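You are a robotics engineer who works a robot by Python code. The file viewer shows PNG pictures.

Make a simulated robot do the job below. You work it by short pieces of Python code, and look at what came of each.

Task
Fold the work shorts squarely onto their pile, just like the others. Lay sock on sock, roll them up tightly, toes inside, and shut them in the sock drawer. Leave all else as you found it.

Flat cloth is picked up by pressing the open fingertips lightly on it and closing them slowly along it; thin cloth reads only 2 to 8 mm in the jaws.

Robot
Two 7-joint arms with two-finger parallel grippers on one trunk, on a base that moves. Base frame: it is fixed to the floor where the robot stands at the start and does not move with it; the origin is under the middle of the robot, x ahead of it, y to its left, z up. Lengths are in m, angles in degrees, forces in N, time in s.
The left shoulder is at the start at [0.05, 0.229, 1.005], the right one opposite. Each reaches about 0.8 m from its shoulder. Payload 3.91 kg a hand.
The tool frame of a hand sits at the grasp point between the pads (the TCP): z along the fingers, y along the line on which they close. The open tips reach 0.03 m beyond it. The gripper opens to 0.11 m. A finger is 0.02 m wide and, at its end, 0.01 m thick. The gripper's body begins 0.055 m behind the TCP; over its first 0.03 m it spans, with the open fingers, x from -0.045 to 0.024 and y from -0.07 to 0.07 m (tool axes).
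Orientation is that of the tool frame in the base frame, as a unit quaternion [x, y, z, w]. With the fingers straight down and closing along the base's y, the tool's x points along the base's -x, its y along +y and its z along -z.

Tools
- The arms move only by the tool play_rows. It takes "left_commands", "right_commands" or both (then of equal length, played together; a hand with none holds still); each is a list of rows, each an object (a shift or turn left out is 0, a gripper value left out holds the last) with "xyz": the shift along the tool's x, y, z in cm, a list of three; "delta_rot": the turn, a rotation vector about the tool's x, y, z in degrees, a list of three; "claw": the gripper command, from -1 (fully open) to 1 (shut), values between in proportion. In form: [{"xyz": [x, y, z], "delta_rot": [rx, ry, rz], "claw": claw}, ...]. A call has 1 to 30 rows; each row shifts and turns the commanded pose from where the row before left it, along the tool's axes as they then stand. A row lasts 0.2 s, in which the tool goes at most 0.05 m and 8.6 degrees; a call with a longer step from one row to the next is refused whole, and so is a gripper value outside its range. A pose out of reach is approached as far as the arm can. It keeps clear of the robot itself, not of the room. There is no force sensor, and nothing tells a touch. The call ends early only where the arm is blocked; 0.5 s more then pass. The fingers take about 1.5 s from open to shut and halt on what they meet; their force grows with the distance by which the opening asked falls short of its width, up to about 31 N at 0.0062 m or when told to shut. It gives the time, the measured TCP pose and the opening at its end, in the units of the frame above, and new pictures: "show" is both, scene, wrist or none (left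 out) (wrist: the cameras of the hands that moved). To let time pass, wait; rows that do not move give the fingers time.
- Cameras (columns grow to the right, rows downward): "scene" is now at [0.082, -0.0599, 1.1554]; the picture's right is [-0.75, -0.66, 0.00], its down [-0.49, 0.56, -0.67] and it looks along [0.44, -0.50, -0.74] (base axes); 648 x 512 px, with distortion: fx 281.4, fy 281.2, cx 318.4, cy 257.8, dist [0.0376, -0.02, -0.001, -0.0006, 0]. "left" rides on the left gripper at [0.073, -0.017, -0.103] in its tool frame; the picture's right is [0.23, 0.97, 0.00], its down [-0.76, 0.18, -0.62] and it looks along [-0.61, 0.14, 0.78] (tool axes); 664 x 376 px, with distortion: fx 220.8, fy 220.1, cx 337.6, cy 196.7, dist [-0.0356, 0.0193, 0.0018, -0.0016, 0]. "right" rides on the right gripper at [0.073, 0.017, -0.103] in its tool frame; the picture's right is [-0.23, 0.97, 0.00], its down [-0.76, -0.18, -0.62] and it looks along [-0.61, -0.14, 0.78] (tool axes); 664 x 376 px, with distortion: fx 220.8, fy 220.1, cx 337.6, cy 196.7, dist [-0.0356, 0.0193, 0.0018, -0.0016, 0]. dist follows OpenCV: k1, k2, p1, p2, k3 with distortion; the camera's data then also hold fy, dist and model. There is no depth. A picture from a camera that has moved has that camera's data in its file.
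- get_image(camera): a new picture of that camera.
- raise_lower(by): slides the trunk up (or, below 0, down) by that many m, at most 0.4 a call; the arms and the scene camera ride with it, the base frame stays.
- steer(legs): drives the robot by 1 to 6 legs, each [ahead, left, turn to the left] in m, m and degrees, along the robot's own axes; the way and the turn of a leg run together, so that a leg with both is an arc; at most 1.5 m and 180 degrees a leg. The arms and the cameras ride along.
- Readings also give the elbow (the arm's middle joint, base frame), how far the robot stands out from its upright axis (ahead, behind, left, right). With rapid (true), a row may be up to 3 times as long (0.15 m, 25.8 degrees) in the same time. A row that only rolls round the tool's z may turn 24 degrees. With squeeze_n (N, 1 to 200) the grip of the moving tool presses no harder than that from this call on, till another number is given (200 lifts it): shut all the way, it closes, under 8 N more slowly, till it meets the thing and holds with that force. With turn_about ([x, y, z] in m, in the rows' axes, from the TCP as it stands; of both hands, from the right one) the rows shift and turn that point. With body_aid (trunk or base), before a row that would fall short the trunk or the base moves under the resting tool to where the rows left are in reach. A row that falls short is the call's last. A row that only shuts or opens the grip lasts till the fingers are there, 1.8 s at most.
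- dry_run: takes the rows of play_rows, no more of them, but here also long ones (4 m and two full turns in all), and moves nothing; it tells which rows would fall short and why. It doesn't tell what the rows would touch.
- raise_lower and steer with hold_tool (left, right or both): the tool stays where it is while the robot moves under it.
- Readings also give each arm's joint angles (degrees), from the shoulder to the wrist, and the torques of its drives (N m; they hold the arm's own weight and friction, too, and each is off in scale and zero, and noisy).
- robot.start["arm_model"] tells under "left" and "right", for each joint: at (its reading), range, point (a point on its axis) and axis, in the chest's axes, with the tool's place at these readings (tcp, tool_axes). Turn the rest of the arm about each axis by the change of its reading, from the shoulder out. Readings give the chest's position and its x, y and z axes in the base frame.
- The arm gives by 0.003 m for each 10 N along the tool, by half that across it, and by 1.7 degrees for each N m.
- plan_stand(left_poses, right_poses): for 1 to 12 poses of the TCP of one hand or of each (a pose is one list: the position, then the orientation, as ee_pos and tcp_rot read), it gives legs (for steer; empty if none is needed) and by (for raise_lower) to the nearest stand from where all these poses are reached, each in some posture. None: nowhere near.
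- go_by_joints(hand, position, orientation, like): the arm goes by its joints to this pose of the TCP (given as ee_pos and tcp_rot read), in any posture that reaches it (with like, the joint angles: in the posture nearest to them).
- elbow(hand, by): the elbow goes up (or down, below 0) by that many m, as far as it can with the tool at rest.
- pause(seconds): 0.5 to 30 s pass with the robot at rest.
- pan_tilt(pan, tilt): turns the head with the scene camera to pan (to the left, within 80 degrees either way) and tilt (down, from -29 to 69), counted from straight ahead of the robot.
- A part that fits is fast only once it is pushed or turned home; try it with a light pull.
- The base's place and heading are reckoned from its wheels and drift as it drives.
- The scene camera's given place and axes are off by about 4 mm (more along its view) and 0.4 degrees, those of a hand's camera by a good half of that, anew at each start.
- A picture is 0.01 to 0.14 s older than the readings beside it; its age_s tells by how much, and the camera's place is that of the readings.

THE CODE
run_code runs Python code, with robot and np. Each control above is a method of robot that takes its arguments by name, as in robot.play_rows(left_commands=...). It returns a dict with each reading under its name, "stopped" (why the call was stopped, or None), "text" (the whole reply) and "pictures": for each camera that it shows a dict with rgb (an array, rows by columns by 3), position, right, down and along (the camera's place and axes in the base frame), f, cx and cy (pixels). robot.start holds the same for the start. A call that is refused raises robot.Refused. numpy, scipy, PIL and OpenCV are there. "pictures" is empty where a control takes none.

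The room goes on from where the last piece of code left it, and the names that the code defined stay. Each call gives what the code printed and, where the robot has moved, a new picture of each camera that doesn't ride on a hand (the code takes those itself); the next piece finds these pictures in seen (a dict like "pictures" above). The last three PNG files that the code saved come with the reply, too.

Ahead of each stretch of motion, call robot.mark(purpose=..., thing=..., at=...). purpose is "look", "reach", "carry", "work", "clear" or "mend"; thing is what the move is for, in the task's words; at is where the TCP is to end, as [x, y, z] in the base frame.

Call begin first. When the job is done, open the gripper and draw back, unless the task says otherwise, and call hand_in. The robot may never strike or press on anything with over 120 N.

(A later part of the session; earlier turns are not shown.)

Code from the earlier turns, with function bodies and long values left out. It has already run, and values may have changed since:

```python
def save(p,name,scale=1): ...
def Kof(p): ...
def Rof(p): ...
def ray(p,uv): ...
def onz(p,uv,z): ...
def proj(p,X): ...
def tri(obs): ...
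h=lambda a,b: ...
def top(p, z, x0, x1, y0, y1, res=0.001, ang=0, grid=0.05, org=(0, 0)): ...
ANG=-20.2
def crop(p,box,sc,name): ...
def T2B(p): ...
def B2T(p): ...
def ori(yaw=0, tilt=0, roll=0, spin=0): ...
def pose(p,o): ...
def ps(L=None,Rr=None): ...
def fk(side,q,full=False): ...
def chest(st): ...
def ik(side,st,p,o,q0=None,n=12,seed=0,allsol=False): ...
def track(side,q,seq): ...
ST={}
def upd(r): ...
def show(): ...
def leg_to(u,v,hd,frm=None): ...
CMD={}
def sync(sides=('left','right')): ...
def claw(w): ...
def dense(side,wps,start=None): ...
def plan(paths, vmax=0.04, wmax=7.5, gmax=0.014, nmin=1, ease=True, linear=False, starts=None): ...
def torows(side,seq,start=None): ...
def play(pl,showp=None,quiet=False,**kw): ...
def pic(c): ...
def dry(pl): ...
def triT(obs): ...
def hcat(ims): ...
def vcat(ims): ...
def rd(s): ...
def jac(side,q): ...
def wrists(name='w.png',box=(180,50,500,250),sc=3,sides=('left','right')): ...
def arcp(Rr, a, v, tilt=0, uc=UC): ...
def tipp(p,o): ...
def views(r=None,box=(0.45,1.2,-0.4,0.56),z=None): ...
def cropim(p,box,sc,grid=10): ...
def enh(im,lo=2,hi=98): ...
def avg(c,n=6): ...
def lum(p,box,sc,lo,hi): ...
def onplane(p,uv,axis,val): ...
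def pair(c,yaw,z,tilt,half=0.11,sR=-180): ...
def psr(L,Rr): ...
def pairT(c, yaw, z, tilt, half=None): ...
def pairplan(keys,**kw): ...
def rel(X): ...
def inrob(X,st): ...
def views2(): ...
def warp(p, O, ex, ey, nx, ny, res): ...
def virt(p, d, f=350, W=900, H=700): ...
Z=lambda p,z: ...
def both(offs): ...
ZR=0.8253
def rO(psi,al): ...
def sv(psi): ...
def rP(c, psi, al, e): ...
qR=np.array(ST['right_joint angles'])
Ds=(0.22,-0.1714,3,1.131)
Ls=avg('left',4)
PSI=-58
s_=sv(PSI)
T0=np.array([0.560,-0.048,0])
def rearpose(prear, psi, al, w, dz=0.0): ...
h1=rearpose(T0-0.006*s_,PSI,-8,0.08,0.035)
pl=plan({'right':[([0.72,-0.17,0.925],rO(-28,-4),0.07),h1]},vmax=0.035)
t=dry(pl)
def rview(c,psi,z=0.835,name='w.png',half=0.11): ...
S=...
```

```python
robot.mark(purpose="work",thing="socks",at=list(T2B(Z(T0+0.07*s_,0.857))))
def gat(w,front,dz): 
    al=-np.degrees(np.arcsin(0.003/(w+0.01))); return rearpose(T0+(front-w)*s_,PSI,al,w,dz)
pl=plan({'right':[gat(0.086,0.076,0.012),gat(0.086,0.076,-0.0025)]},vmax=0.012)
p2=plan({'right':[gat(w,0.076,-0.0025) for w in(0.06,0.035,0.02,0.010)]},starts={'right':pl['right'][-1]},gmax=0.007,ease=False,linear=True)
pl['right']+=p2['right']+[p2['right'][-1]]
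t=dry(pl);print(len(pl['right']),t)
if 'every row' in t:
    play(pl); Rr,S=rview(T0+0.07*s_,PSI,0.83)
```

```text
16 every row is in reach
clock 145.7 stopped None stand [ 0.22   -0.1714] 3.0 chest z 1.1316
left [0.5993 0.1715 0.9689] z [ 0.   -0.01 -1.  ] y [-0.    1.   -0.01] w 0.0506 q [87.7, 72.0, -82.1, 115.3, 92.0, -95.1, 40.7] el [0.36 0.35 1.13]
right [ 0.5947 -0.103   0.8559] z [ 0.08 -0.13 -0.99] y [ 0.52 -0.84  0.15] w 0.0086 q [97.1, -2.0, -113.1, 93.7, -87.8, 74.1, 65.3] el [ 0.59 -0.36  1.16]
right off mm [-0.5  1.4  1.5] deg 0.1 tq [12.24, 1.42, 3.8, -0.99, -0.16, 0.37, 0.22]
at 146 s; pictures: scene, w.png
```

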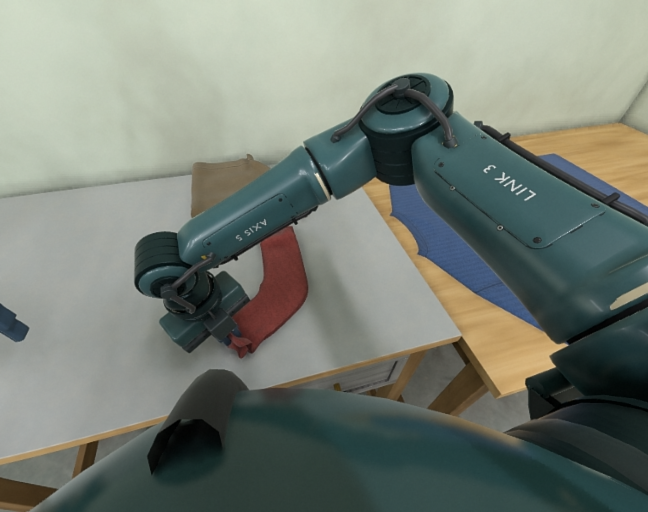

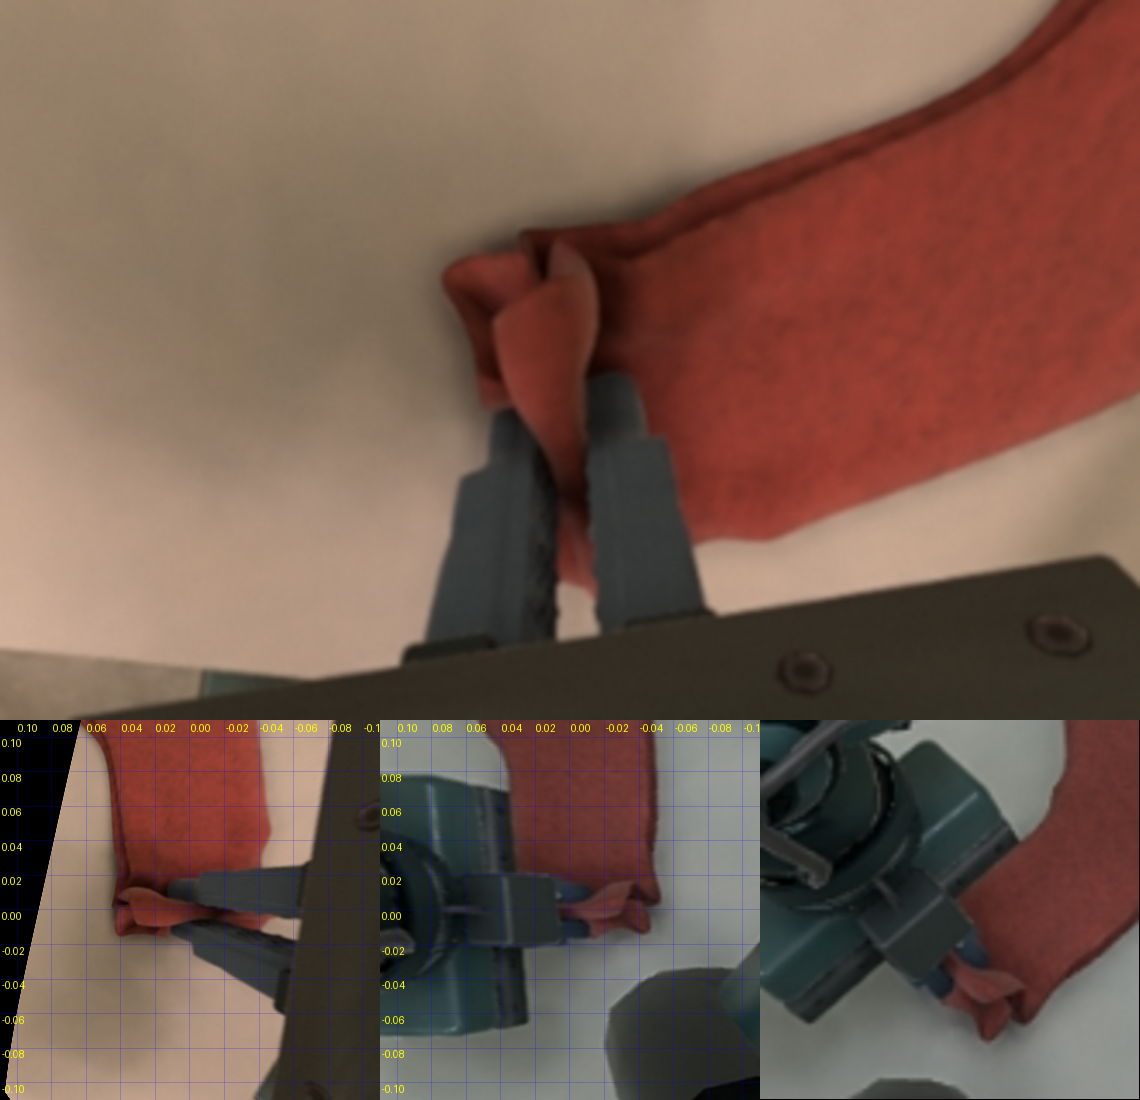

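```python
def tp(p,hh,psi,al,w):  # middle between the finger tips over p, hh above the table
    return (*tipp(Z(p,ZR+hh),rO(psi,al)),w)
robot.mark(purpose="work",thing="socks",at=list(T2B(Z(T0+0.11*s_,0.865))))
pl=plan({'right':[tp(T0+0.071*s_,0.003,PSI,-8,0.003),tp(T0+0.074*s_,0.012,PSI,20,0.003),tp(T0+0.08*s_,0.024,PSI,58,0.003)]},wmax=8,gmax=0.005)
t=dry(pl);print(len(pl['right']),t)
if 'every row' in t:
    play(pl); Rr,S=rview(T0+0.08*s_,PSI,0.83)
```

```text
11 every row is in reach
clock 148.4 stopped None stand [ 0.22   -0.1714] 3.0 chest z 1.1316
left [0.5996 0.1714 0.9689] z [ 0.   -0.01 -1.  ] y [-0.    1.   -0.01] w 0.0506 q [87.7, 72.0, -82.1, 115.3, 92.0, -95.1, 40.7] el [0.36 0.35 1.13]
right [ 0.6158 -0.1372  0.8651] z [-0.45  0.72 -0.53] y [ 0.28 -0.45 -0.85] w 0.0059 q [66.0, 30.0, -86.3, 87.8, -52.5, 60.1, 8.2] el [ 0.54 -0.52  1.02]
right off mm [-0.   0.2 -0.1] deg 0.2 tq [13.23, 1.27, 6.25, 2.27, 0.85, -0.03, 0.14]
at 148 s; pictures: scene, w.png
```

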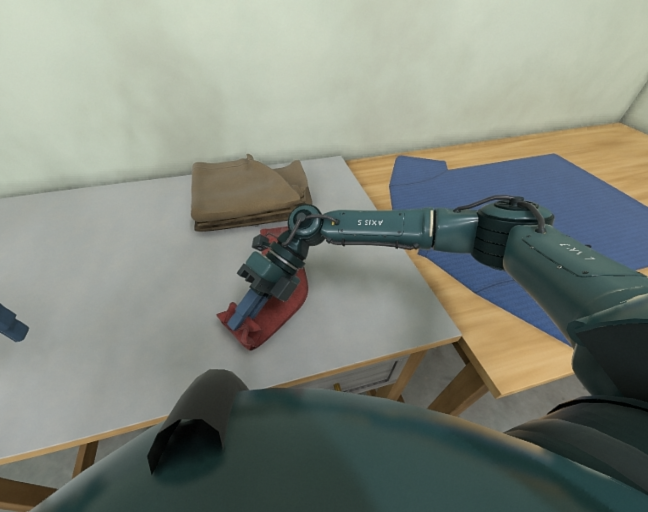

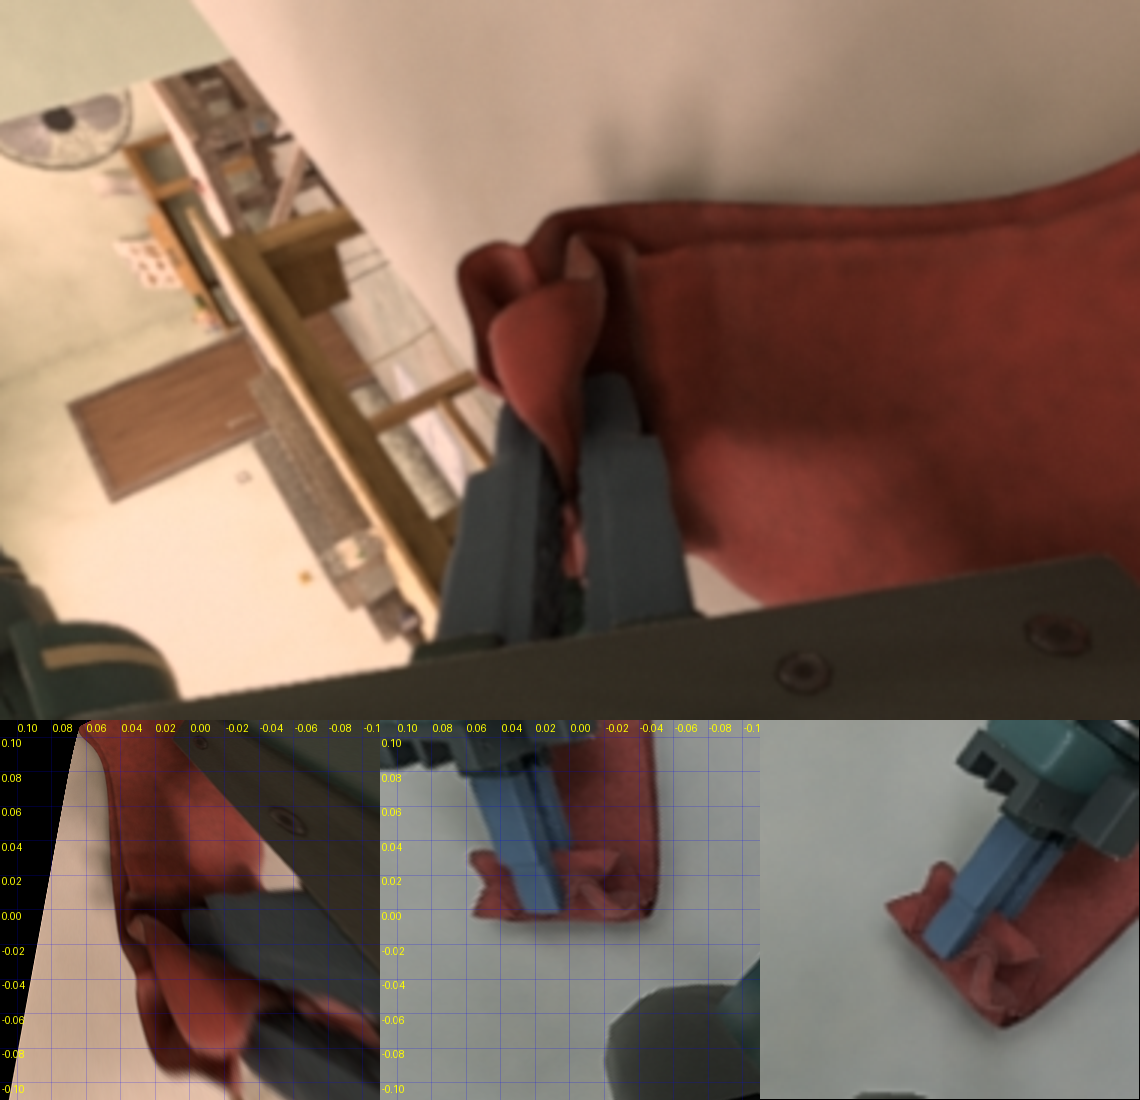

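```python
pl=plan({'right':[tp(T0+0.088*s_,0.019,PSI,53,0.003),tp(T0+0.09*s_,0.019,PSI,52,0.015),tp(T0+0.13*s_,0.019,PSI,52,0.015)]},vmax=0.012,gmax=0.005,ease=False,linear=True)
p2=plan({'right':[tp(T0+0.14*s_,0.05,PSI,38,0.025),tp(T0+0.115*s_,0.075,PSI,0,0.05),rearpose(T0+0.055*s_,PSI,-22,0.06,0.04)]},starts={'right':pl['right'][-1]},wmax=8)
pl['right']+=p2['right']
t=dry(pl);print(len(pl['right']),t)
if 'every row' in t:
    play(pl); Rr,S=rview(T0+0.09*s_,PSI,0.835)
```

```text
18 every row is in reach
clock 152.6 stopped None stand [ 0.22   -0.1714] 3.0 chest z 1.1325
left [0.5996 0.1714 0.9689] z [ 0.   -0.01 -1.  ] y [-0.    1.   -0.01] w 0.0506 q [87.6, 72.0, -82.2, 115.3, 92.0, -95.0, 40.7] el [0.36 0.35 1.13]
right [ 0.5978 -0.1079  0.9072] z [ 0.2  -0.32 -0.93] y [ 0.49 -0.79  0.38] w 0.0596 q [103.1, -7.6, -111.1, 92.1, -85.6, 87.7, 67.6] el [ 0.58 -0.33  1.2 ]
right off mm [-0.1  0.8 -0.2] deg 0.3 tq [12.84, 1.99, 5.18, -1.49, -0.21, 0.43, 0.19]
at 153 s; pictures: scene, w.png
```

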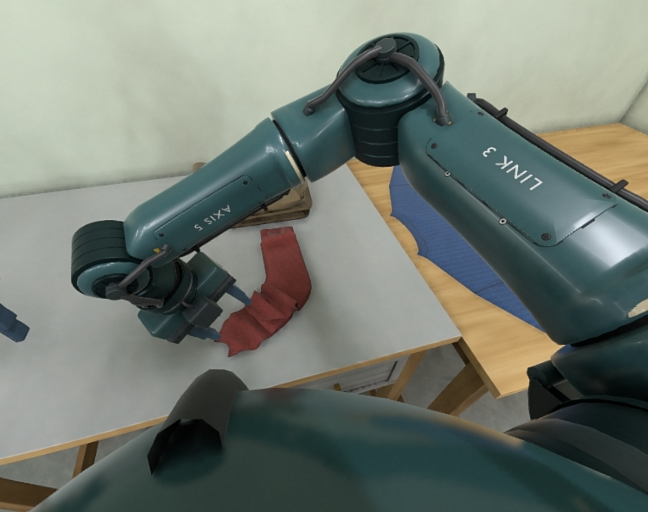

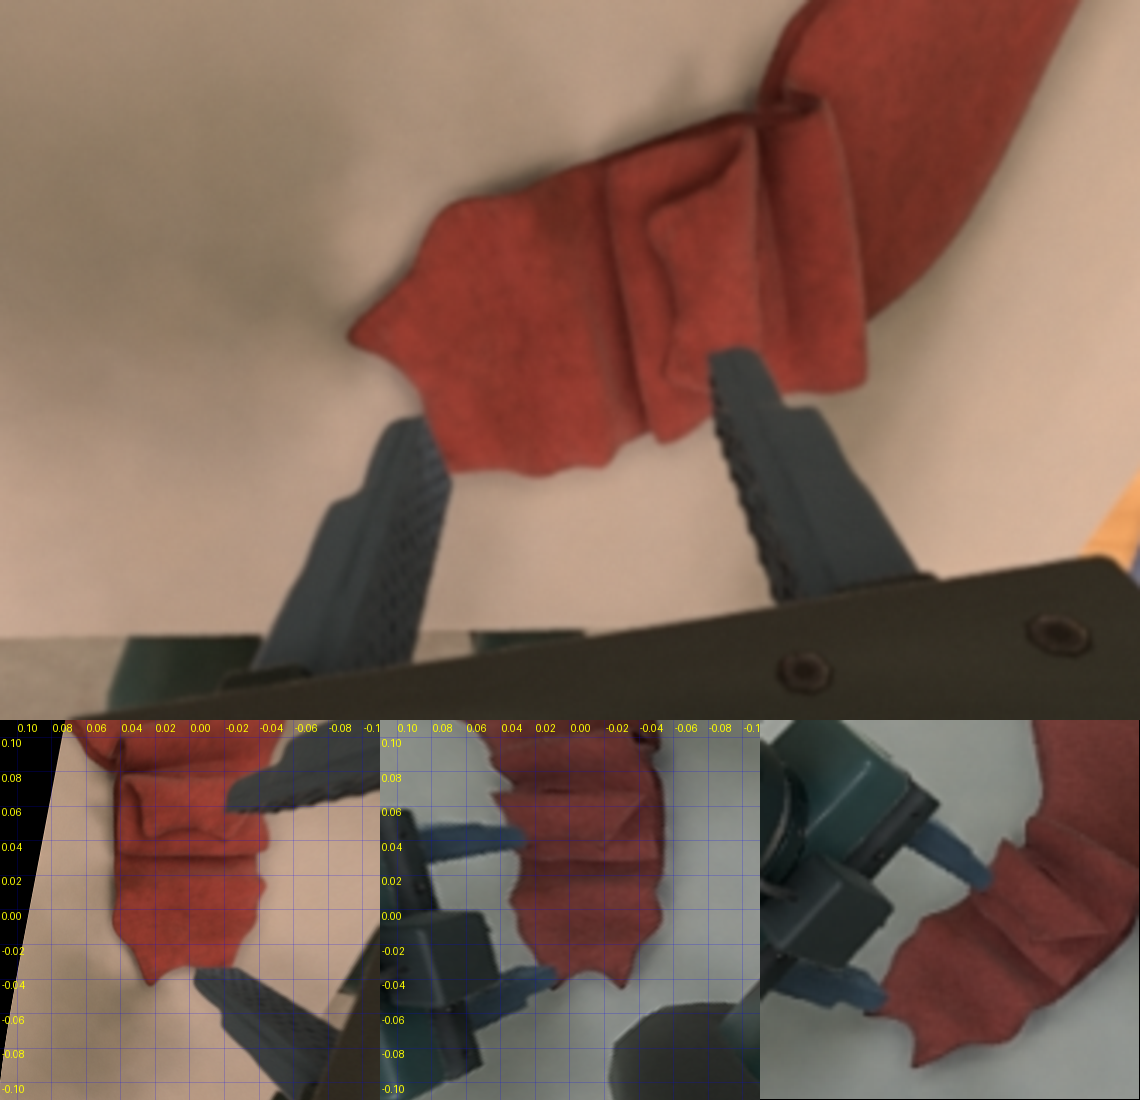

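```python
robot.mark(purpose="mend",thing="socks",at=list(T2B(Z(T0+0.175*s_,0.87))))
lat=np.array([-s_[1],s_[0],0]); T1=T0+0.002*lat
def gat(w,front,dz,base,psi,dh=0.0015):
    al=-np.degrees(np.arcsin(dh/(w+0.01))); return rearpose(base+(front-w)*sv(psi),psi,al,w,dz)
pl=plan({'right':[gat(0.036,0.083,0.02,T1,PSI),gat(0.036,0.083,-0.003,T1,PSI)]},vmax=0.015)
p2=plan({'right':[gat(w,f,-0.003,T1,PSI) for w,f in((0.02,0.08),(0.006,0.078),(0.0,0.076))]},starts={'right':pl['right'][-1]},gmax=0.006,ease=False,linear=True)
pl['right']+=p2['right']+[p2['right'][-1]]
p3=plan({'right':[tp(T1+0.085*s_,0.028,PSI,0,0.0),tp(T1+0.122*s_,0.048,PSI,22,0.0)]},starts={'right':pl['right'][-1]},vmax=0.014,wmax=7)
pl['right']+=p3['right']
t=dry(pl);print(len(pl['right']),t)
if 'every row' in t:
    play(pl); Rr,S=rview(T0+0.13*s_,PSI,0.835)
```

```text
21 every row is in reach
clock 157.1 stopped None stand [ 0.22   -0.1714] 3.0 chest z 1.1321
left [0.5996 0.1714 0.9689] z [ 0.   -0.01 -1.  ] y [-0.    1.   -0.01] w 0.0506 q [87.6, 72.0, -82.1, 115.3, 92.0, -95.1, 40.7] el [0.36 0.35 1.13]
right [ 0.6327 -0.1596  0.9005] z [-0.2   0.32 -0.93] y [ 0.49 -0.79 -0.37] w 0.0038 q [89.6, 25.5, -99.4, 97.8, -74.5, 66.1, 38.5] el [ 0.58 -0.5   1.13]
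right off mm [ 0.4  0.3 -0.6] deg 0.2 tq [13.71, 0.4, 6.4, 0.6, 0.2, -0.34, 0.21]
at 157 s; pictures: scene, w.png
```

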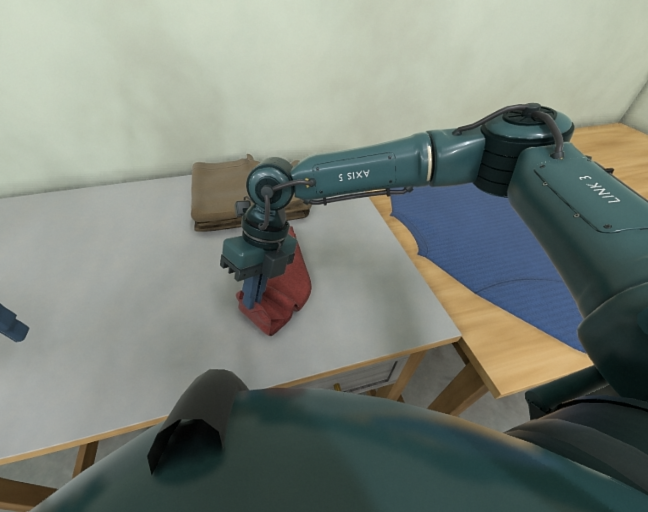

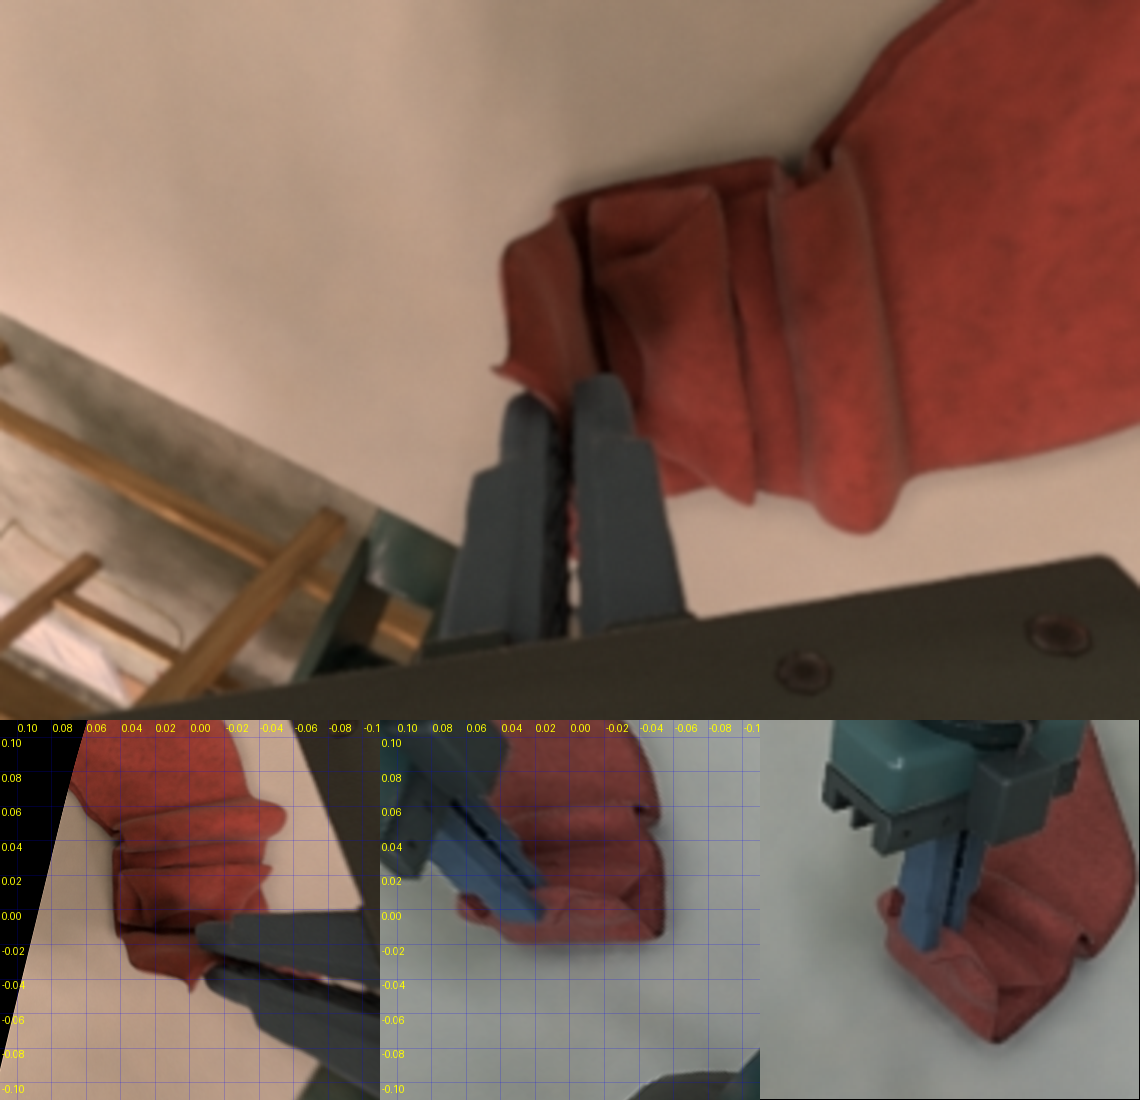

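```python
robot.mark(purpose="work",thing="socks",at=list(T2B(Z(T0+0.175*s_,0.87))))
pl=plan({'right':[tp(T1+0.145*s_,0.038,PSI,36,0.0),tp(T1+0.157*s_,0.025,PSI,46,0.0)]},vmax=0.01,wmax=6,ease=False)
p2=plan({'right':[tp(T1+0.157*s_,0.027,PSI,46,0.013),tp(T1+0.178*s_,0.058,PSI,42,0.016)]},starts={'right':pl['right'][-1]},vmax=0.012,gmax=0.005,ease=False,linear=True)
pl['right']+=p2['right']
p3=plan({'right':[tp(T1+0.15*s_,0.078,PSI,12,0.03),rearpose(T1+0.10*s_,PSI,-15,0.045,0.05)]},starts={'right':pl['right'][-1]},wmax=8)
pl['right']+=p3['right']
t=dry(pl);print(len(pl['right']),t)
if 'every row' in t:
    play(pl); Rr,S=rview(T0+0.13*s_,PSI,0.835)
```

```text
21 every row is in reach
clock 162.1 stopped None stand [ 0.22   -0.1714] 3.0 chest z 1.1341
left [0.5996 0.1714 0.9689] z [ 0.   -0.01 -1.  ] y [-0.    1.   -0.01] w 0.0506 q [87.4, 72.0, -82.3, 115.4, 91.8, -94.8, 40.7] el [0.36 0.35 1.13]
right [ 0.6224 -0.143   0.9115] z [ 0.14 -0.22 -0.96] y [ 0.51 -0.82  0.26] w 0.0475 q [101.8, 3.6, -109.3, 96.6, -87.2, 84.0, 61.8] el [ 0.59 -0.38  1.19]
right off mm [ 0.3  0.6 -0.7] deg 0.3 tq [12.86, 2.05, 5.75, -0.84, -0.09, 0.21, 0.12]
at 162 s; pictures: scene, w.png
```

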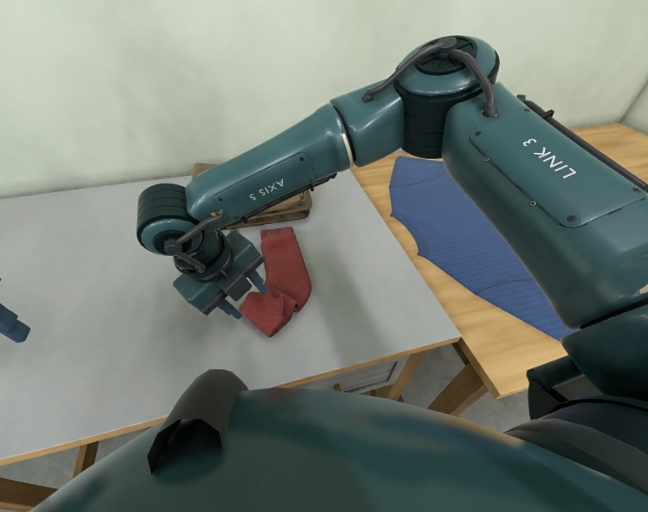

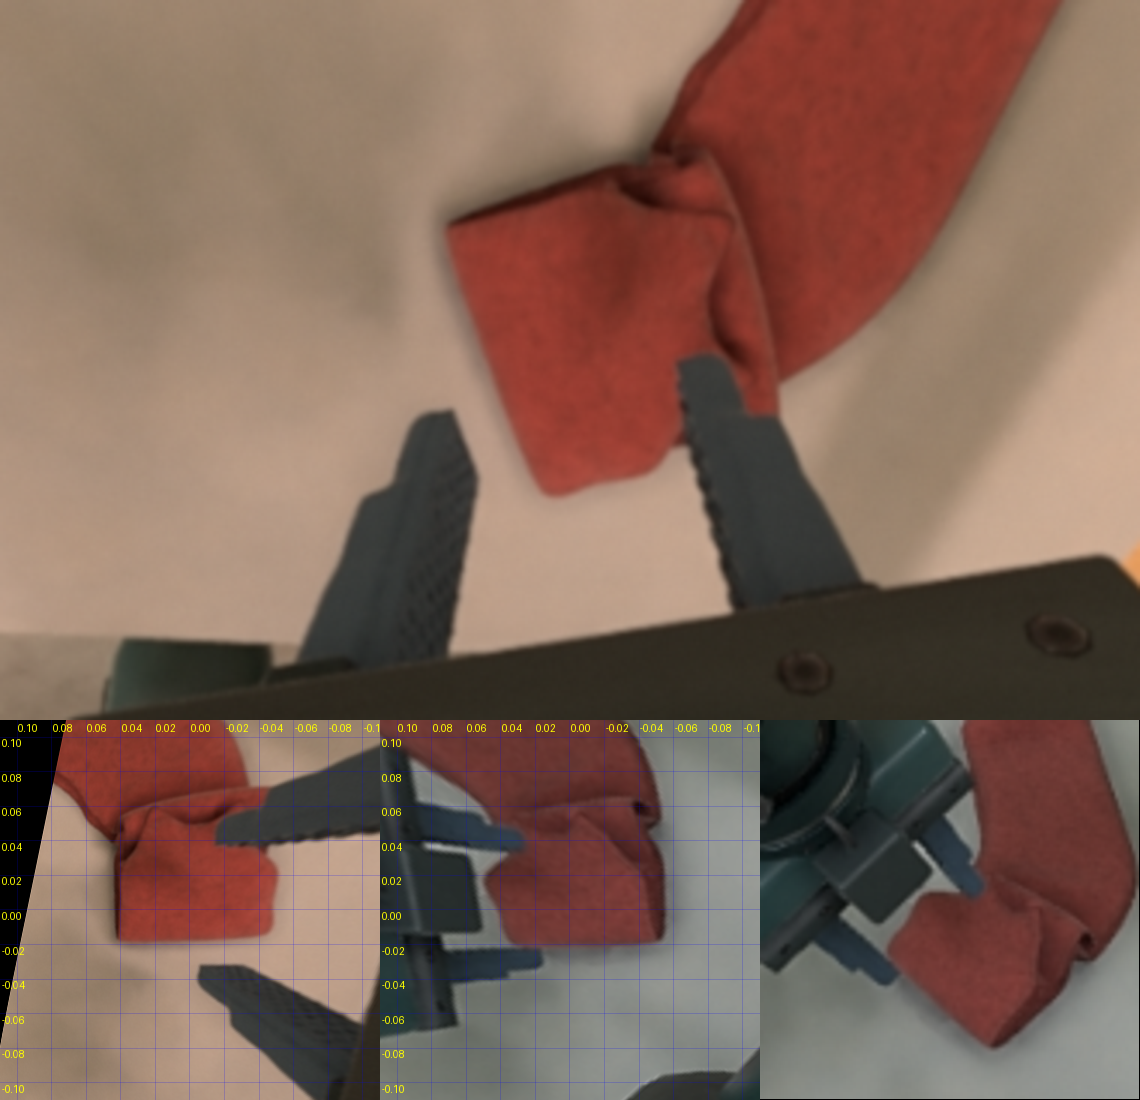

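```python
robot.mark(purpose="work",thing="socks",at=list(T2B(Z(T0+0.09*s_,0.865))))
pl=plan({'right':[gat(0.048,0.149,0.02,T1,PSI,0.006),gat(0.048,0.149,-0.002,T1,PSI,0.006)]},vmax=0.015)
p2=plan({'right':[gat(w,f,-0.002,T1,PSI,0.006) for w,f in((0.03,0.144),(0.016,0.14),(0.008,0.138))]},starts={'right':pl['right'][-1]},gmax=0.006,ease=False,linear=True)
pl['right']+=p2['right']+[p2['right'][-1]]
t=dry(pl);print(len(pl['right']),t)
if 'every row' in t:
    play(pl); Rr,S=rview(T0+0.13*s_,PSI,0.835)
```

```text
12 every row is in reach
clock 164.7 stopped None stand [ 0.22   -0.1713] 3.0 chest z 1.1319
left [0.5992 0.1717 0.9689] z [ 0.   -0.01 -1.  ] y [-0.    1.   -0.01] w 0.0506 q [87.7, 72.0, -82.1, 115.3, 92.0, -95.1, 40.7] el [0.36 0.35 1.13]
right [ 0.6268 -0.1501  0.8583] z [ 0.18 -0.28 -0.94] y [ 0.5  -0.8   0.33] w 0.0086 q [98.0, 0.5, -115.6, 94.4, -92.6, 81.3, 64.1] el [ 0.59 -0.37  1.17]
right off mm [-0.5  1.8  2.7] deg 0.3 tq [10.89, 1.58, 2.56, -0.01, 0.14, 0.28, 0.23]
at 165 s; pictures: scene, w.png
```

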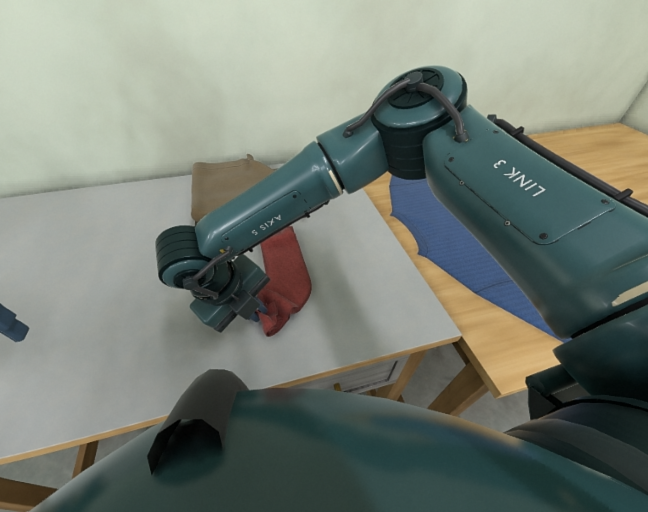

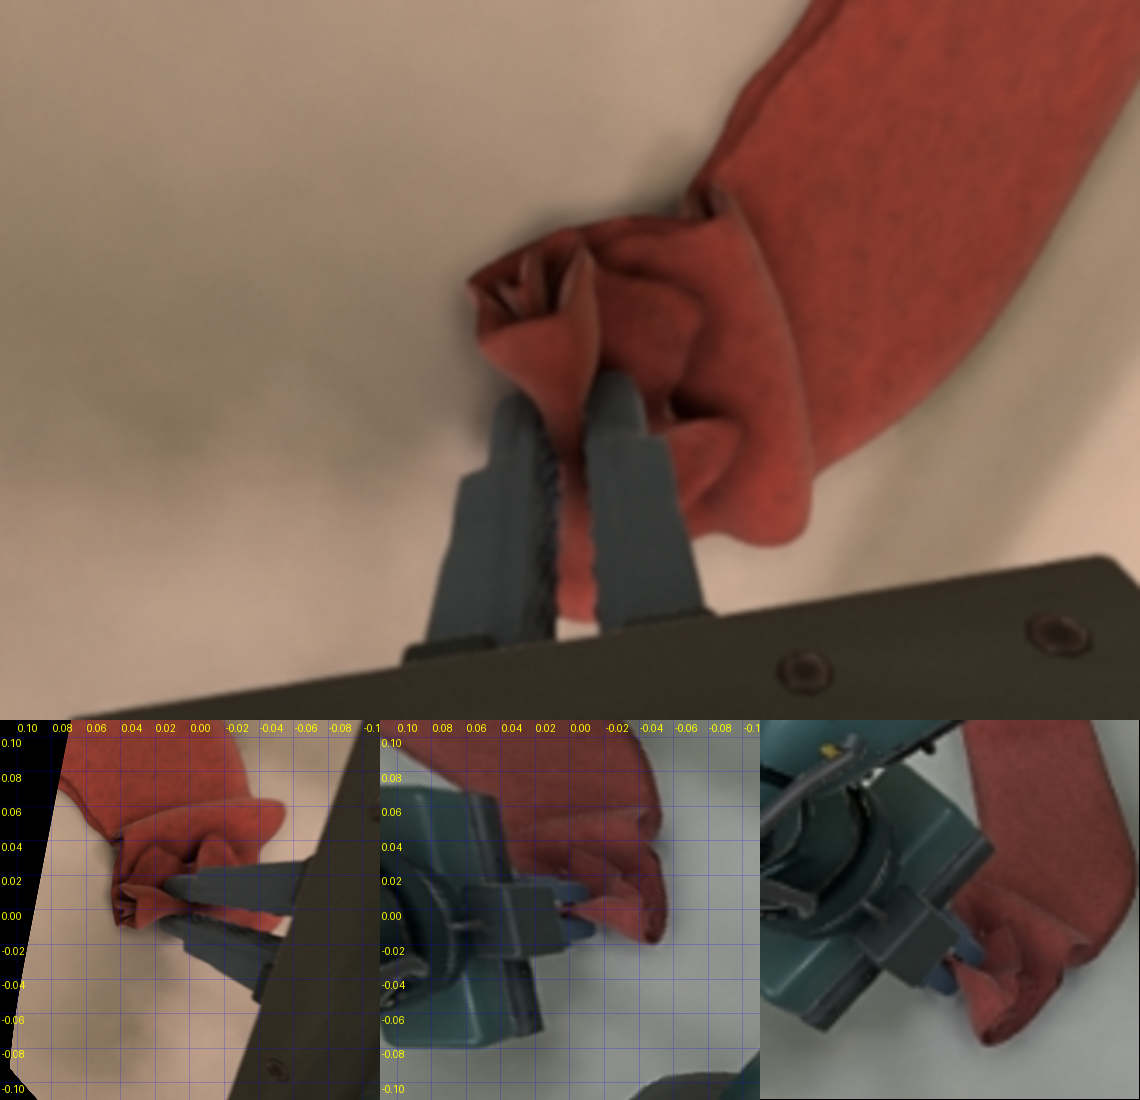

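```python
pl=plan({'right':[tp(T1+0.132*s_,0.008,PSI,-15,0.004),tp(T1+0.085*s_-0.012*lat,0.012,-36,0,0.004)]},vmax=0.012,wmax=5)
t=dry(pl);print(len(pl['right']),t)
if 'every row' in t:
    play(pl); Rr,S=rview(T1+0.12*s_,-36,0.83)
```

```text
7 every row is in reach
clock 166.4 stopped None stand [ 0.22   -0.1714] 3.0 chest z 1.1319
left [0.5995 0.1716 0.969 ] z [ 0.   -0.01 -1.  ] y [-0.    1.   -0.01] w 0.0506 q [87.7, 72.0, -82.1, 115.3, 92.0, -95.1, 40.7] el [0.36 0.35 1.13]
right [ 0.5964 -0.1244  0.8673] z [-0.   -0.01 -1.  ] y [ 0.81 -0.59  0.  ] w 0.0074 q [94.5, 8.2, -108.2, 99.4, -88.2, 72.2, 39.0] el [ 0.59 -0.41  1.15]
right off mm [-0.1  1.  -0. ] deg 0.3 tq [12.5, 1.36, 6.07, -0.2, 0.13, -0.15, 0.1]
at 166 s; pictures: scene, w.png
```

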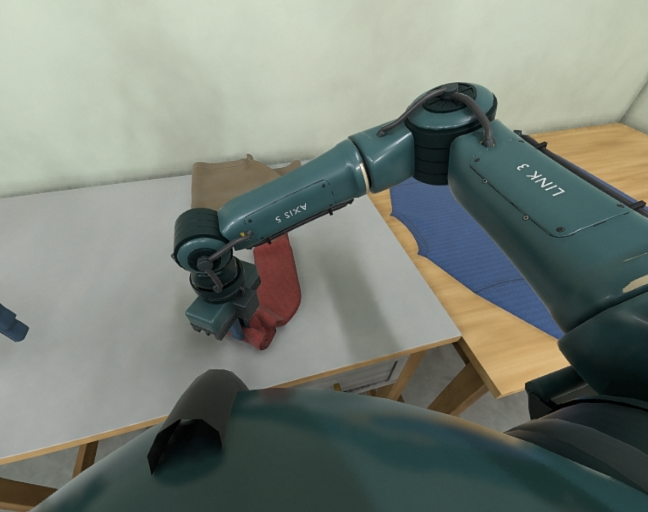

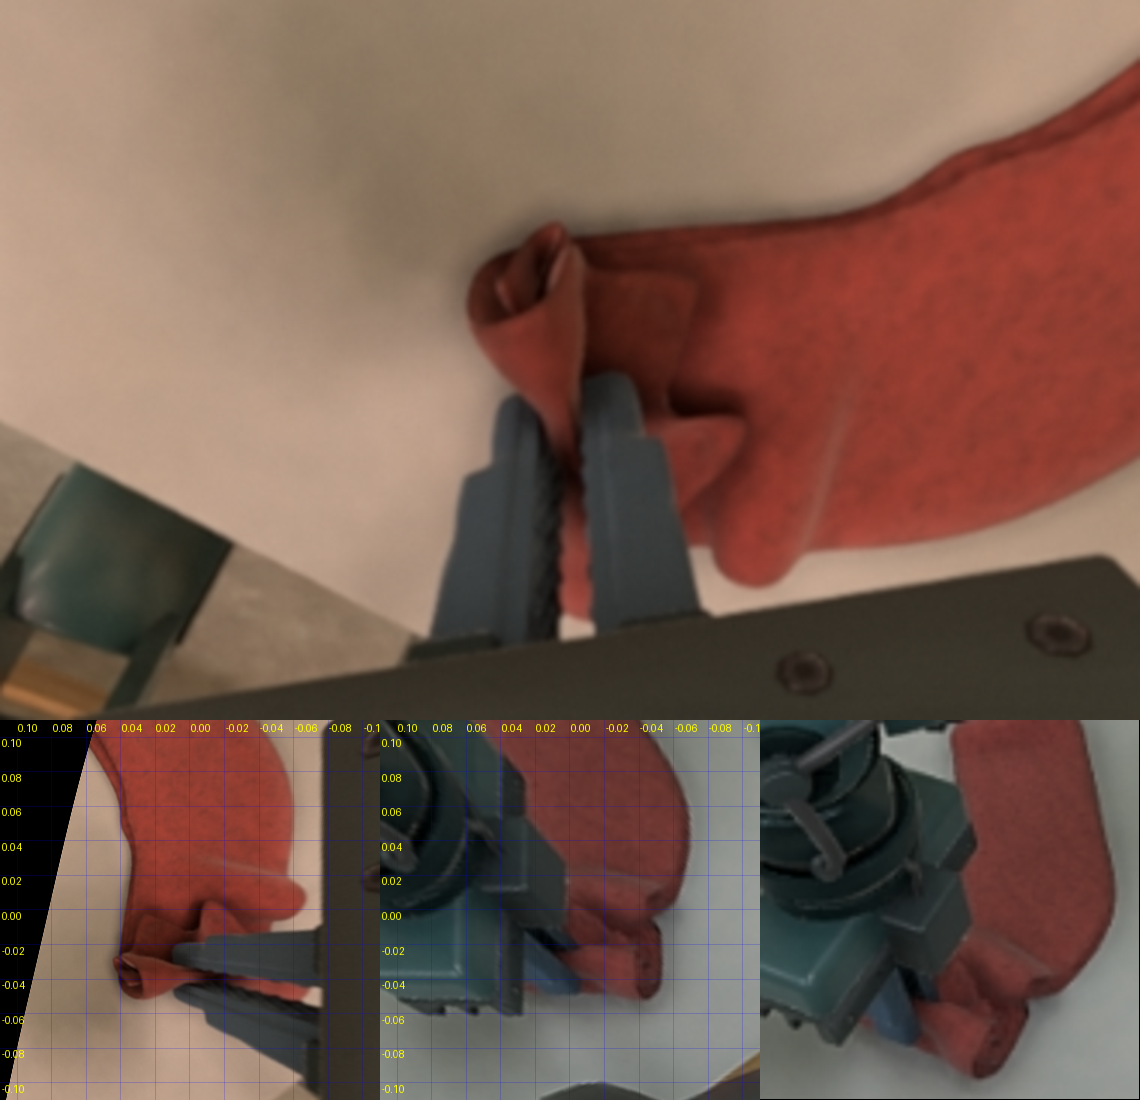

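```python
P0=Z(CMD['right'][0],0)
def flip(P0,psi0,psi1,adv,hh,wg,wo,al=55,out=0.036,nxt=None,lats=0.0):
    s1=sv((psi0+psi1)/2); l1=np.array([-s1[1],s1[0],0]); s2=sv(psi1); P1=P0+adv*s1+lats*l1
    pl=plan({'right':[tp(P0+0.3*(P1-P0),hh+0.002,(psi0+psi1)/2,al*0.45,wg),tp(P1,hh,psi1,al,wg)]},vmax=0.012,wmax=8)
    ca,sa=np.cos(np.radians(al)),np.sin(np.radians(al)); dw=0.006
    p2=plan({'right':[tp(P1+dw*0.2*s2,hh+dw*0.6,psi1,al,wo),tp(P1+out*sa*s2,hh+dw*0.6+out*ca+0.003,psi1,al,wo)]},starts={'right':pl['right'][-1]},vmax=0.012,gmax=0.007,ease=False,linear=True)
    pl['right']+=p2['right']
    if nxt is not None:
        p3=plan({'right':[tp(P1+0.03*s2,hh+0.06,psi1,22,(wo+nxt[2])/2),nxt]},starts={'right':pl['right'][-1]},wmax=8); pl['right']+=p3['right']
    return pl,P1
robot.mark(purpose="work",thing="socks",at=list(T2B(Z(P0+0.05*sv(-28),0.868))))
pl,P1=flip(P0,-36,-22,0.024,0.027,0.004,0.02,nxt=rearpose(P0-0.012*sv(-22),-22,-12,0.06,0.05))
t=dry(pl);print(len(pl['right']),t)
if 'every row' in t:
    play(pl); Rr,S=rview(P1,-22,0.84)
```

```text
25 every row is in reach
clock 171.9 stopped None stand [ 0.22   -0.1714] 3.0 chest z 1.1322
left [0.5996 0.1713 0.969 ] z [ 0.   -0.01 -1.  ] y [-0.    1.   -0.01] w 0.0506 q [87.7, 72.0, -82.1, 115.3, 92.0, -95.1, 40.7] el [0.36 0.35 1.13]
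right [ 0.6062 -0.129   0.9124] z [ 0.19 -0.08 -0.98] y [ 0.91 -0.37  0.21] w 0.0625 q [102.6, 6.1, -108.2, 104.1, -92.1, 77.0, 32.4] el [ 0.59 -0.4   1.19]
right off mm [-0.6  0.5 -0.1] deg 0.1 tq [12.77, 2.35, 5.57, -0.59, -0.18, 0.11, 0.14]
at 172 s; pictures: scene, w.png
```

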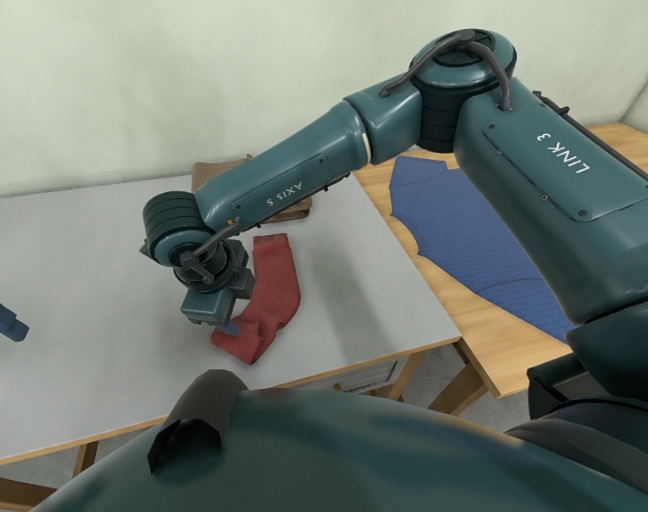

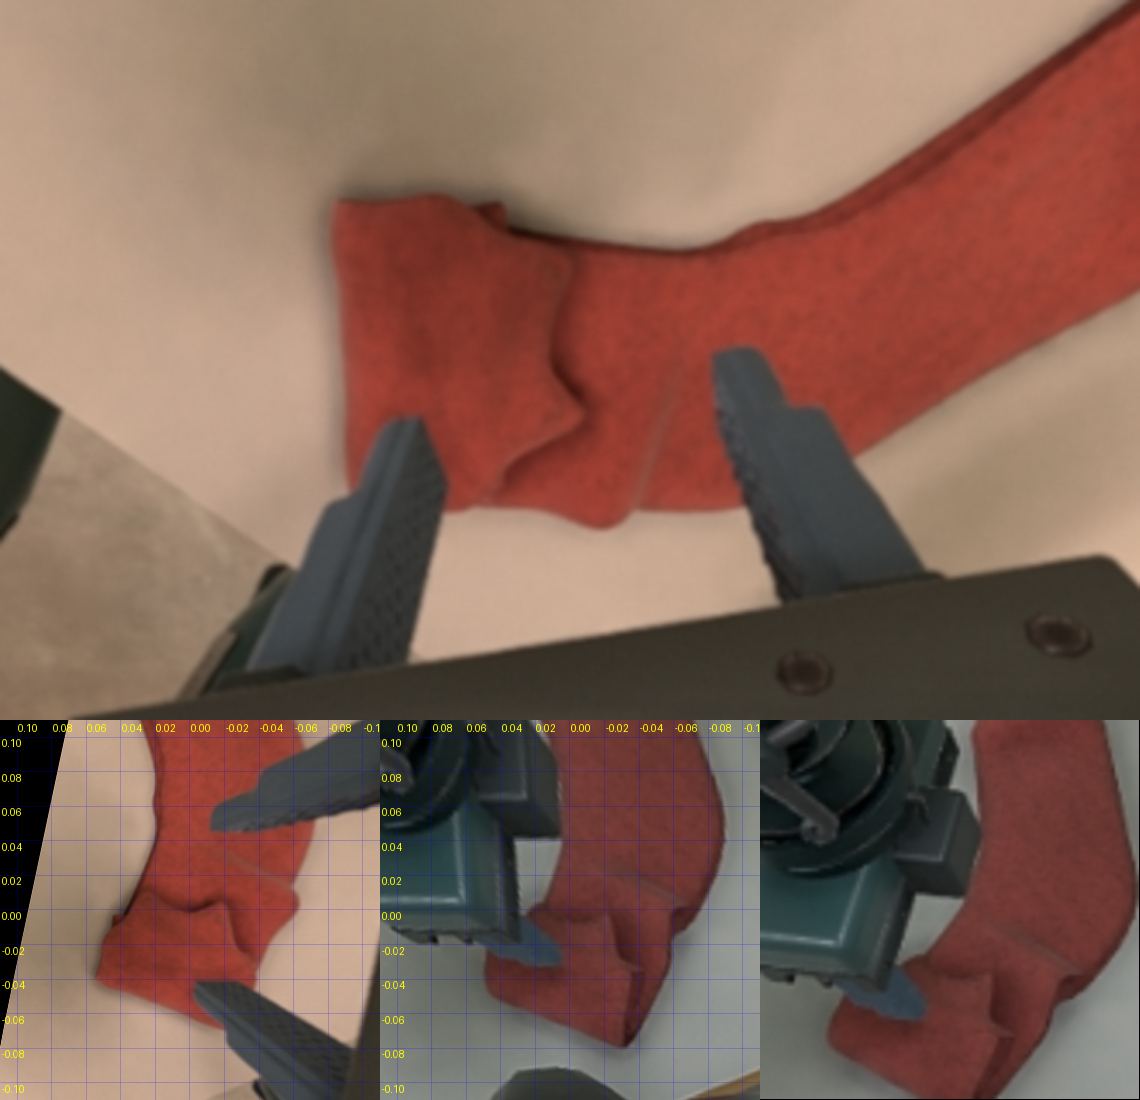

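```python
N=np.array([0.568,-0.103,0]); PS=-41; s1=sv(PS)
robot.mark(purpose="work",thing="socks",at=list(T2B(Z(N+0.09*s1,0.868))))
def rp(sig,al,w,dz,N=None,psi=None): return rearpose(N+sig*sv(psi),psi,al,w,dz)
pl=plan({'right':[rp(-0.009,-14,0.038,0.022,N,PS),rp(-0.009,-14,0.036,-0.002,N,PS)]},vmax=0.015)
p2=plan({'right':[rp(0.004,-18,0.02,-0.002,N,PS),rp(0.014,-22,0.006,-0.002,N,PS),rp(0.015,-22,0.0,-0.002,N,PS)]},starts={'right':pl['right'][-1]},gmax=0.006,ease=False,linear=True)
pl['right']+=p2['right']+[p2['right'][-1]]
p3=plan({'right':[tp(N+0.028*s1,0.022,PS,-5,0.0),tp(N+0.052*s1,0.04,PS+4,22,0.0)]},starts={'right':pl['right'][-1]},vmax=0.012,wmax=7)
pl['right']+=p3['right']
t=dry(pl);print(len(pl['right']),t)
if 'every row' in t:
    play(pl); Rr,S=rview(N+0.05*s1,PS,0.835)
```

```text
21 every row is in reach
clock 176.6 stopped None stand [ 0.22   -0.1714] 3.0 chest z 1.1322
left [0.5995 0.1713 0.969 ] z [ 0.   -0.01 -1.  ] y [-0.    1.   -0.01] w 0.0506 q [87.7, 72.0, -82.1, 115.3, 92.0, -95.1, 40.7] el [0.36 0.35 1.13]
right [ 0.616  -0.144   0.8929] z [-0.3   0.23 -0.93] y [ 0.74 -0.56 -0.38] w 0.004 q [87.6, 19.6, -98.4, 92.8, -71.5, 73.0, 18.7] el [ 0.58 -0.47  1.12]
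right off mm [-0.2 -0.2 -0.2] deg 0.1 tq [13.54, 0.41, 6.45, 0.32, 0.44, -0.06, 0.13]
at 177 s; pictures: scene, w.png
```

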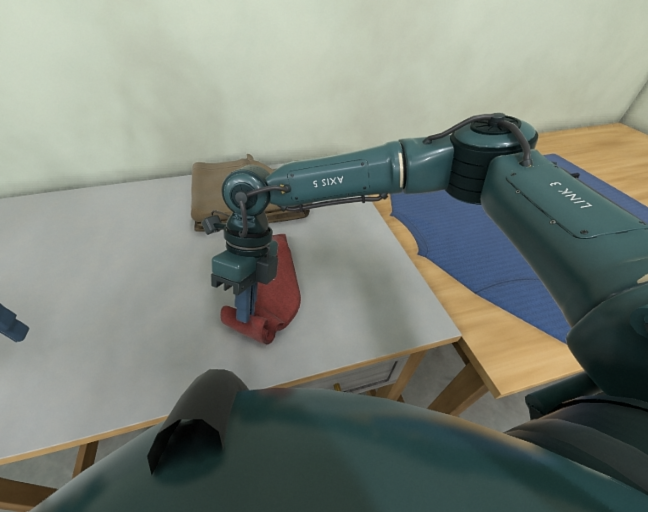

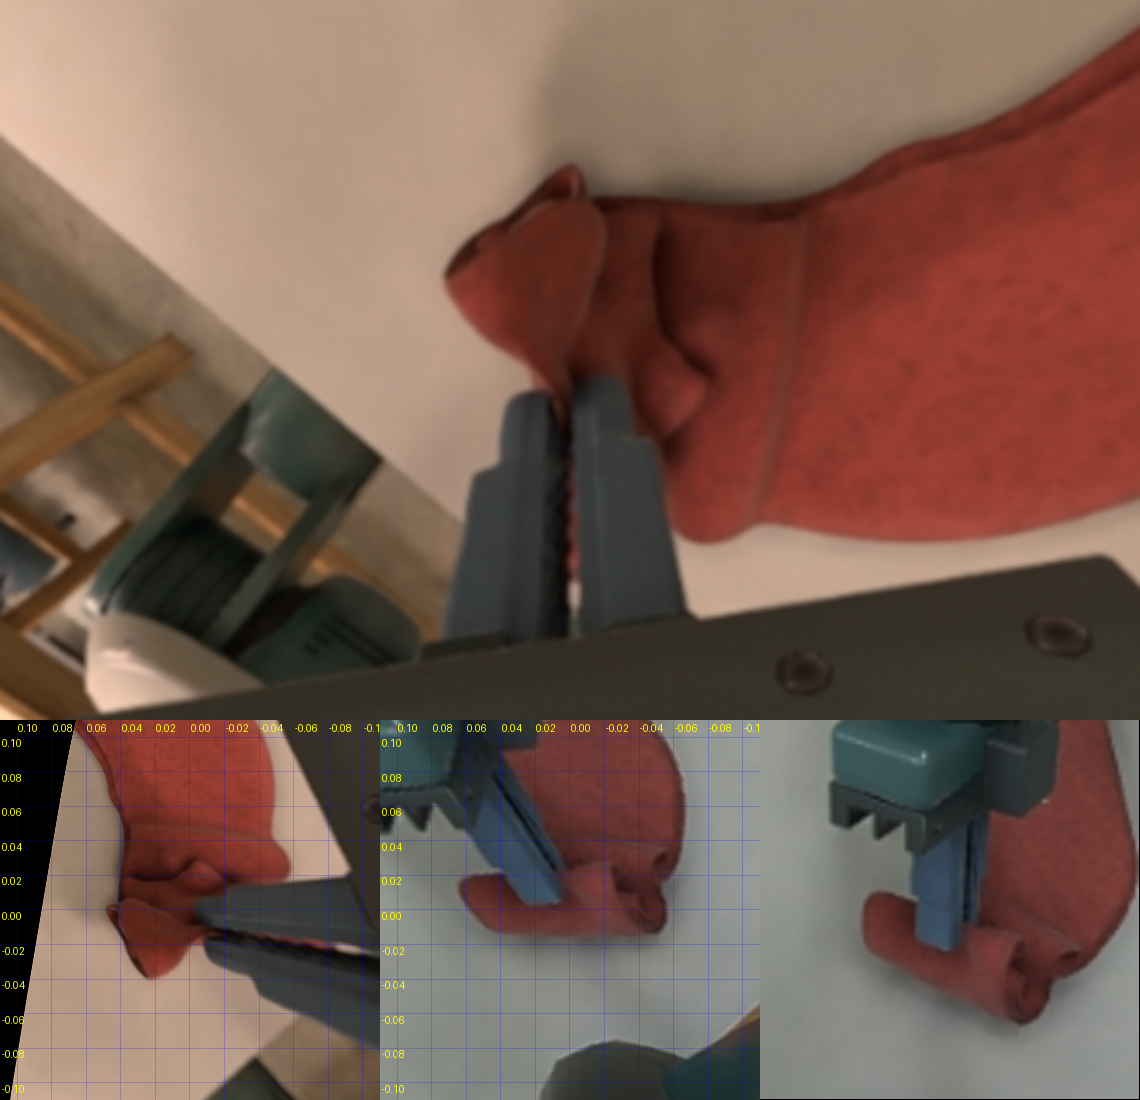

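```python
s2=sv(-32); E=N+0.052*s1+0.048*s2
pl=plan({'right':[tp(N+0.052*s1+0.028*s2,0.037,-33,36,0.0),tp(E,0.025,-28,46,0.0)]},vmax=0.01,wmax=6,ease=False)
p2=plan({'right':[tp(E,0.028,-28,46,0.016)]},starts={'right':pl['right'][-1]},gmax=0.006,ease=False)
pl['right']+=p2['right']
t=dry(pl);print(len(pl['right']),t)
if 'every row' in t:
    play(pl); Rr,S=rview(E-0.02*s2,-28,0.835)
```

```text
10 every row is in reach
clock 178.9 stopped None stand [ 0.22   -0.1714] 3.0 chest z 1.1322
left [0.5996 0.1714 0.9689] z [ 0.   -0.01 -1.  ] y [-0.    1.   -0.01] w 0.0506 q [87.7, 72.0, -82.1, 115.3, 92.0, -95.1, 40.7] el [0.36 0.35 1.13]
right [ 0.6668 -0.1718  0.873 ] z [-0.64  0.34 -0.7 ] y [ 0.61 -0.33 -0.72] w 0.016 q [76.8, 15.3, -91.3, 61.0, -54.5, 91.7, -15.9] el [ 0.58 -0.45  1.06]
right off mm [-0.2  0.9 -1.1] deg 0.1 tq [16.11, 0.94, 5.34, 1.45, 0.73, 0.24, 0.22]
at 179 s; pictures: scene, w.png
```

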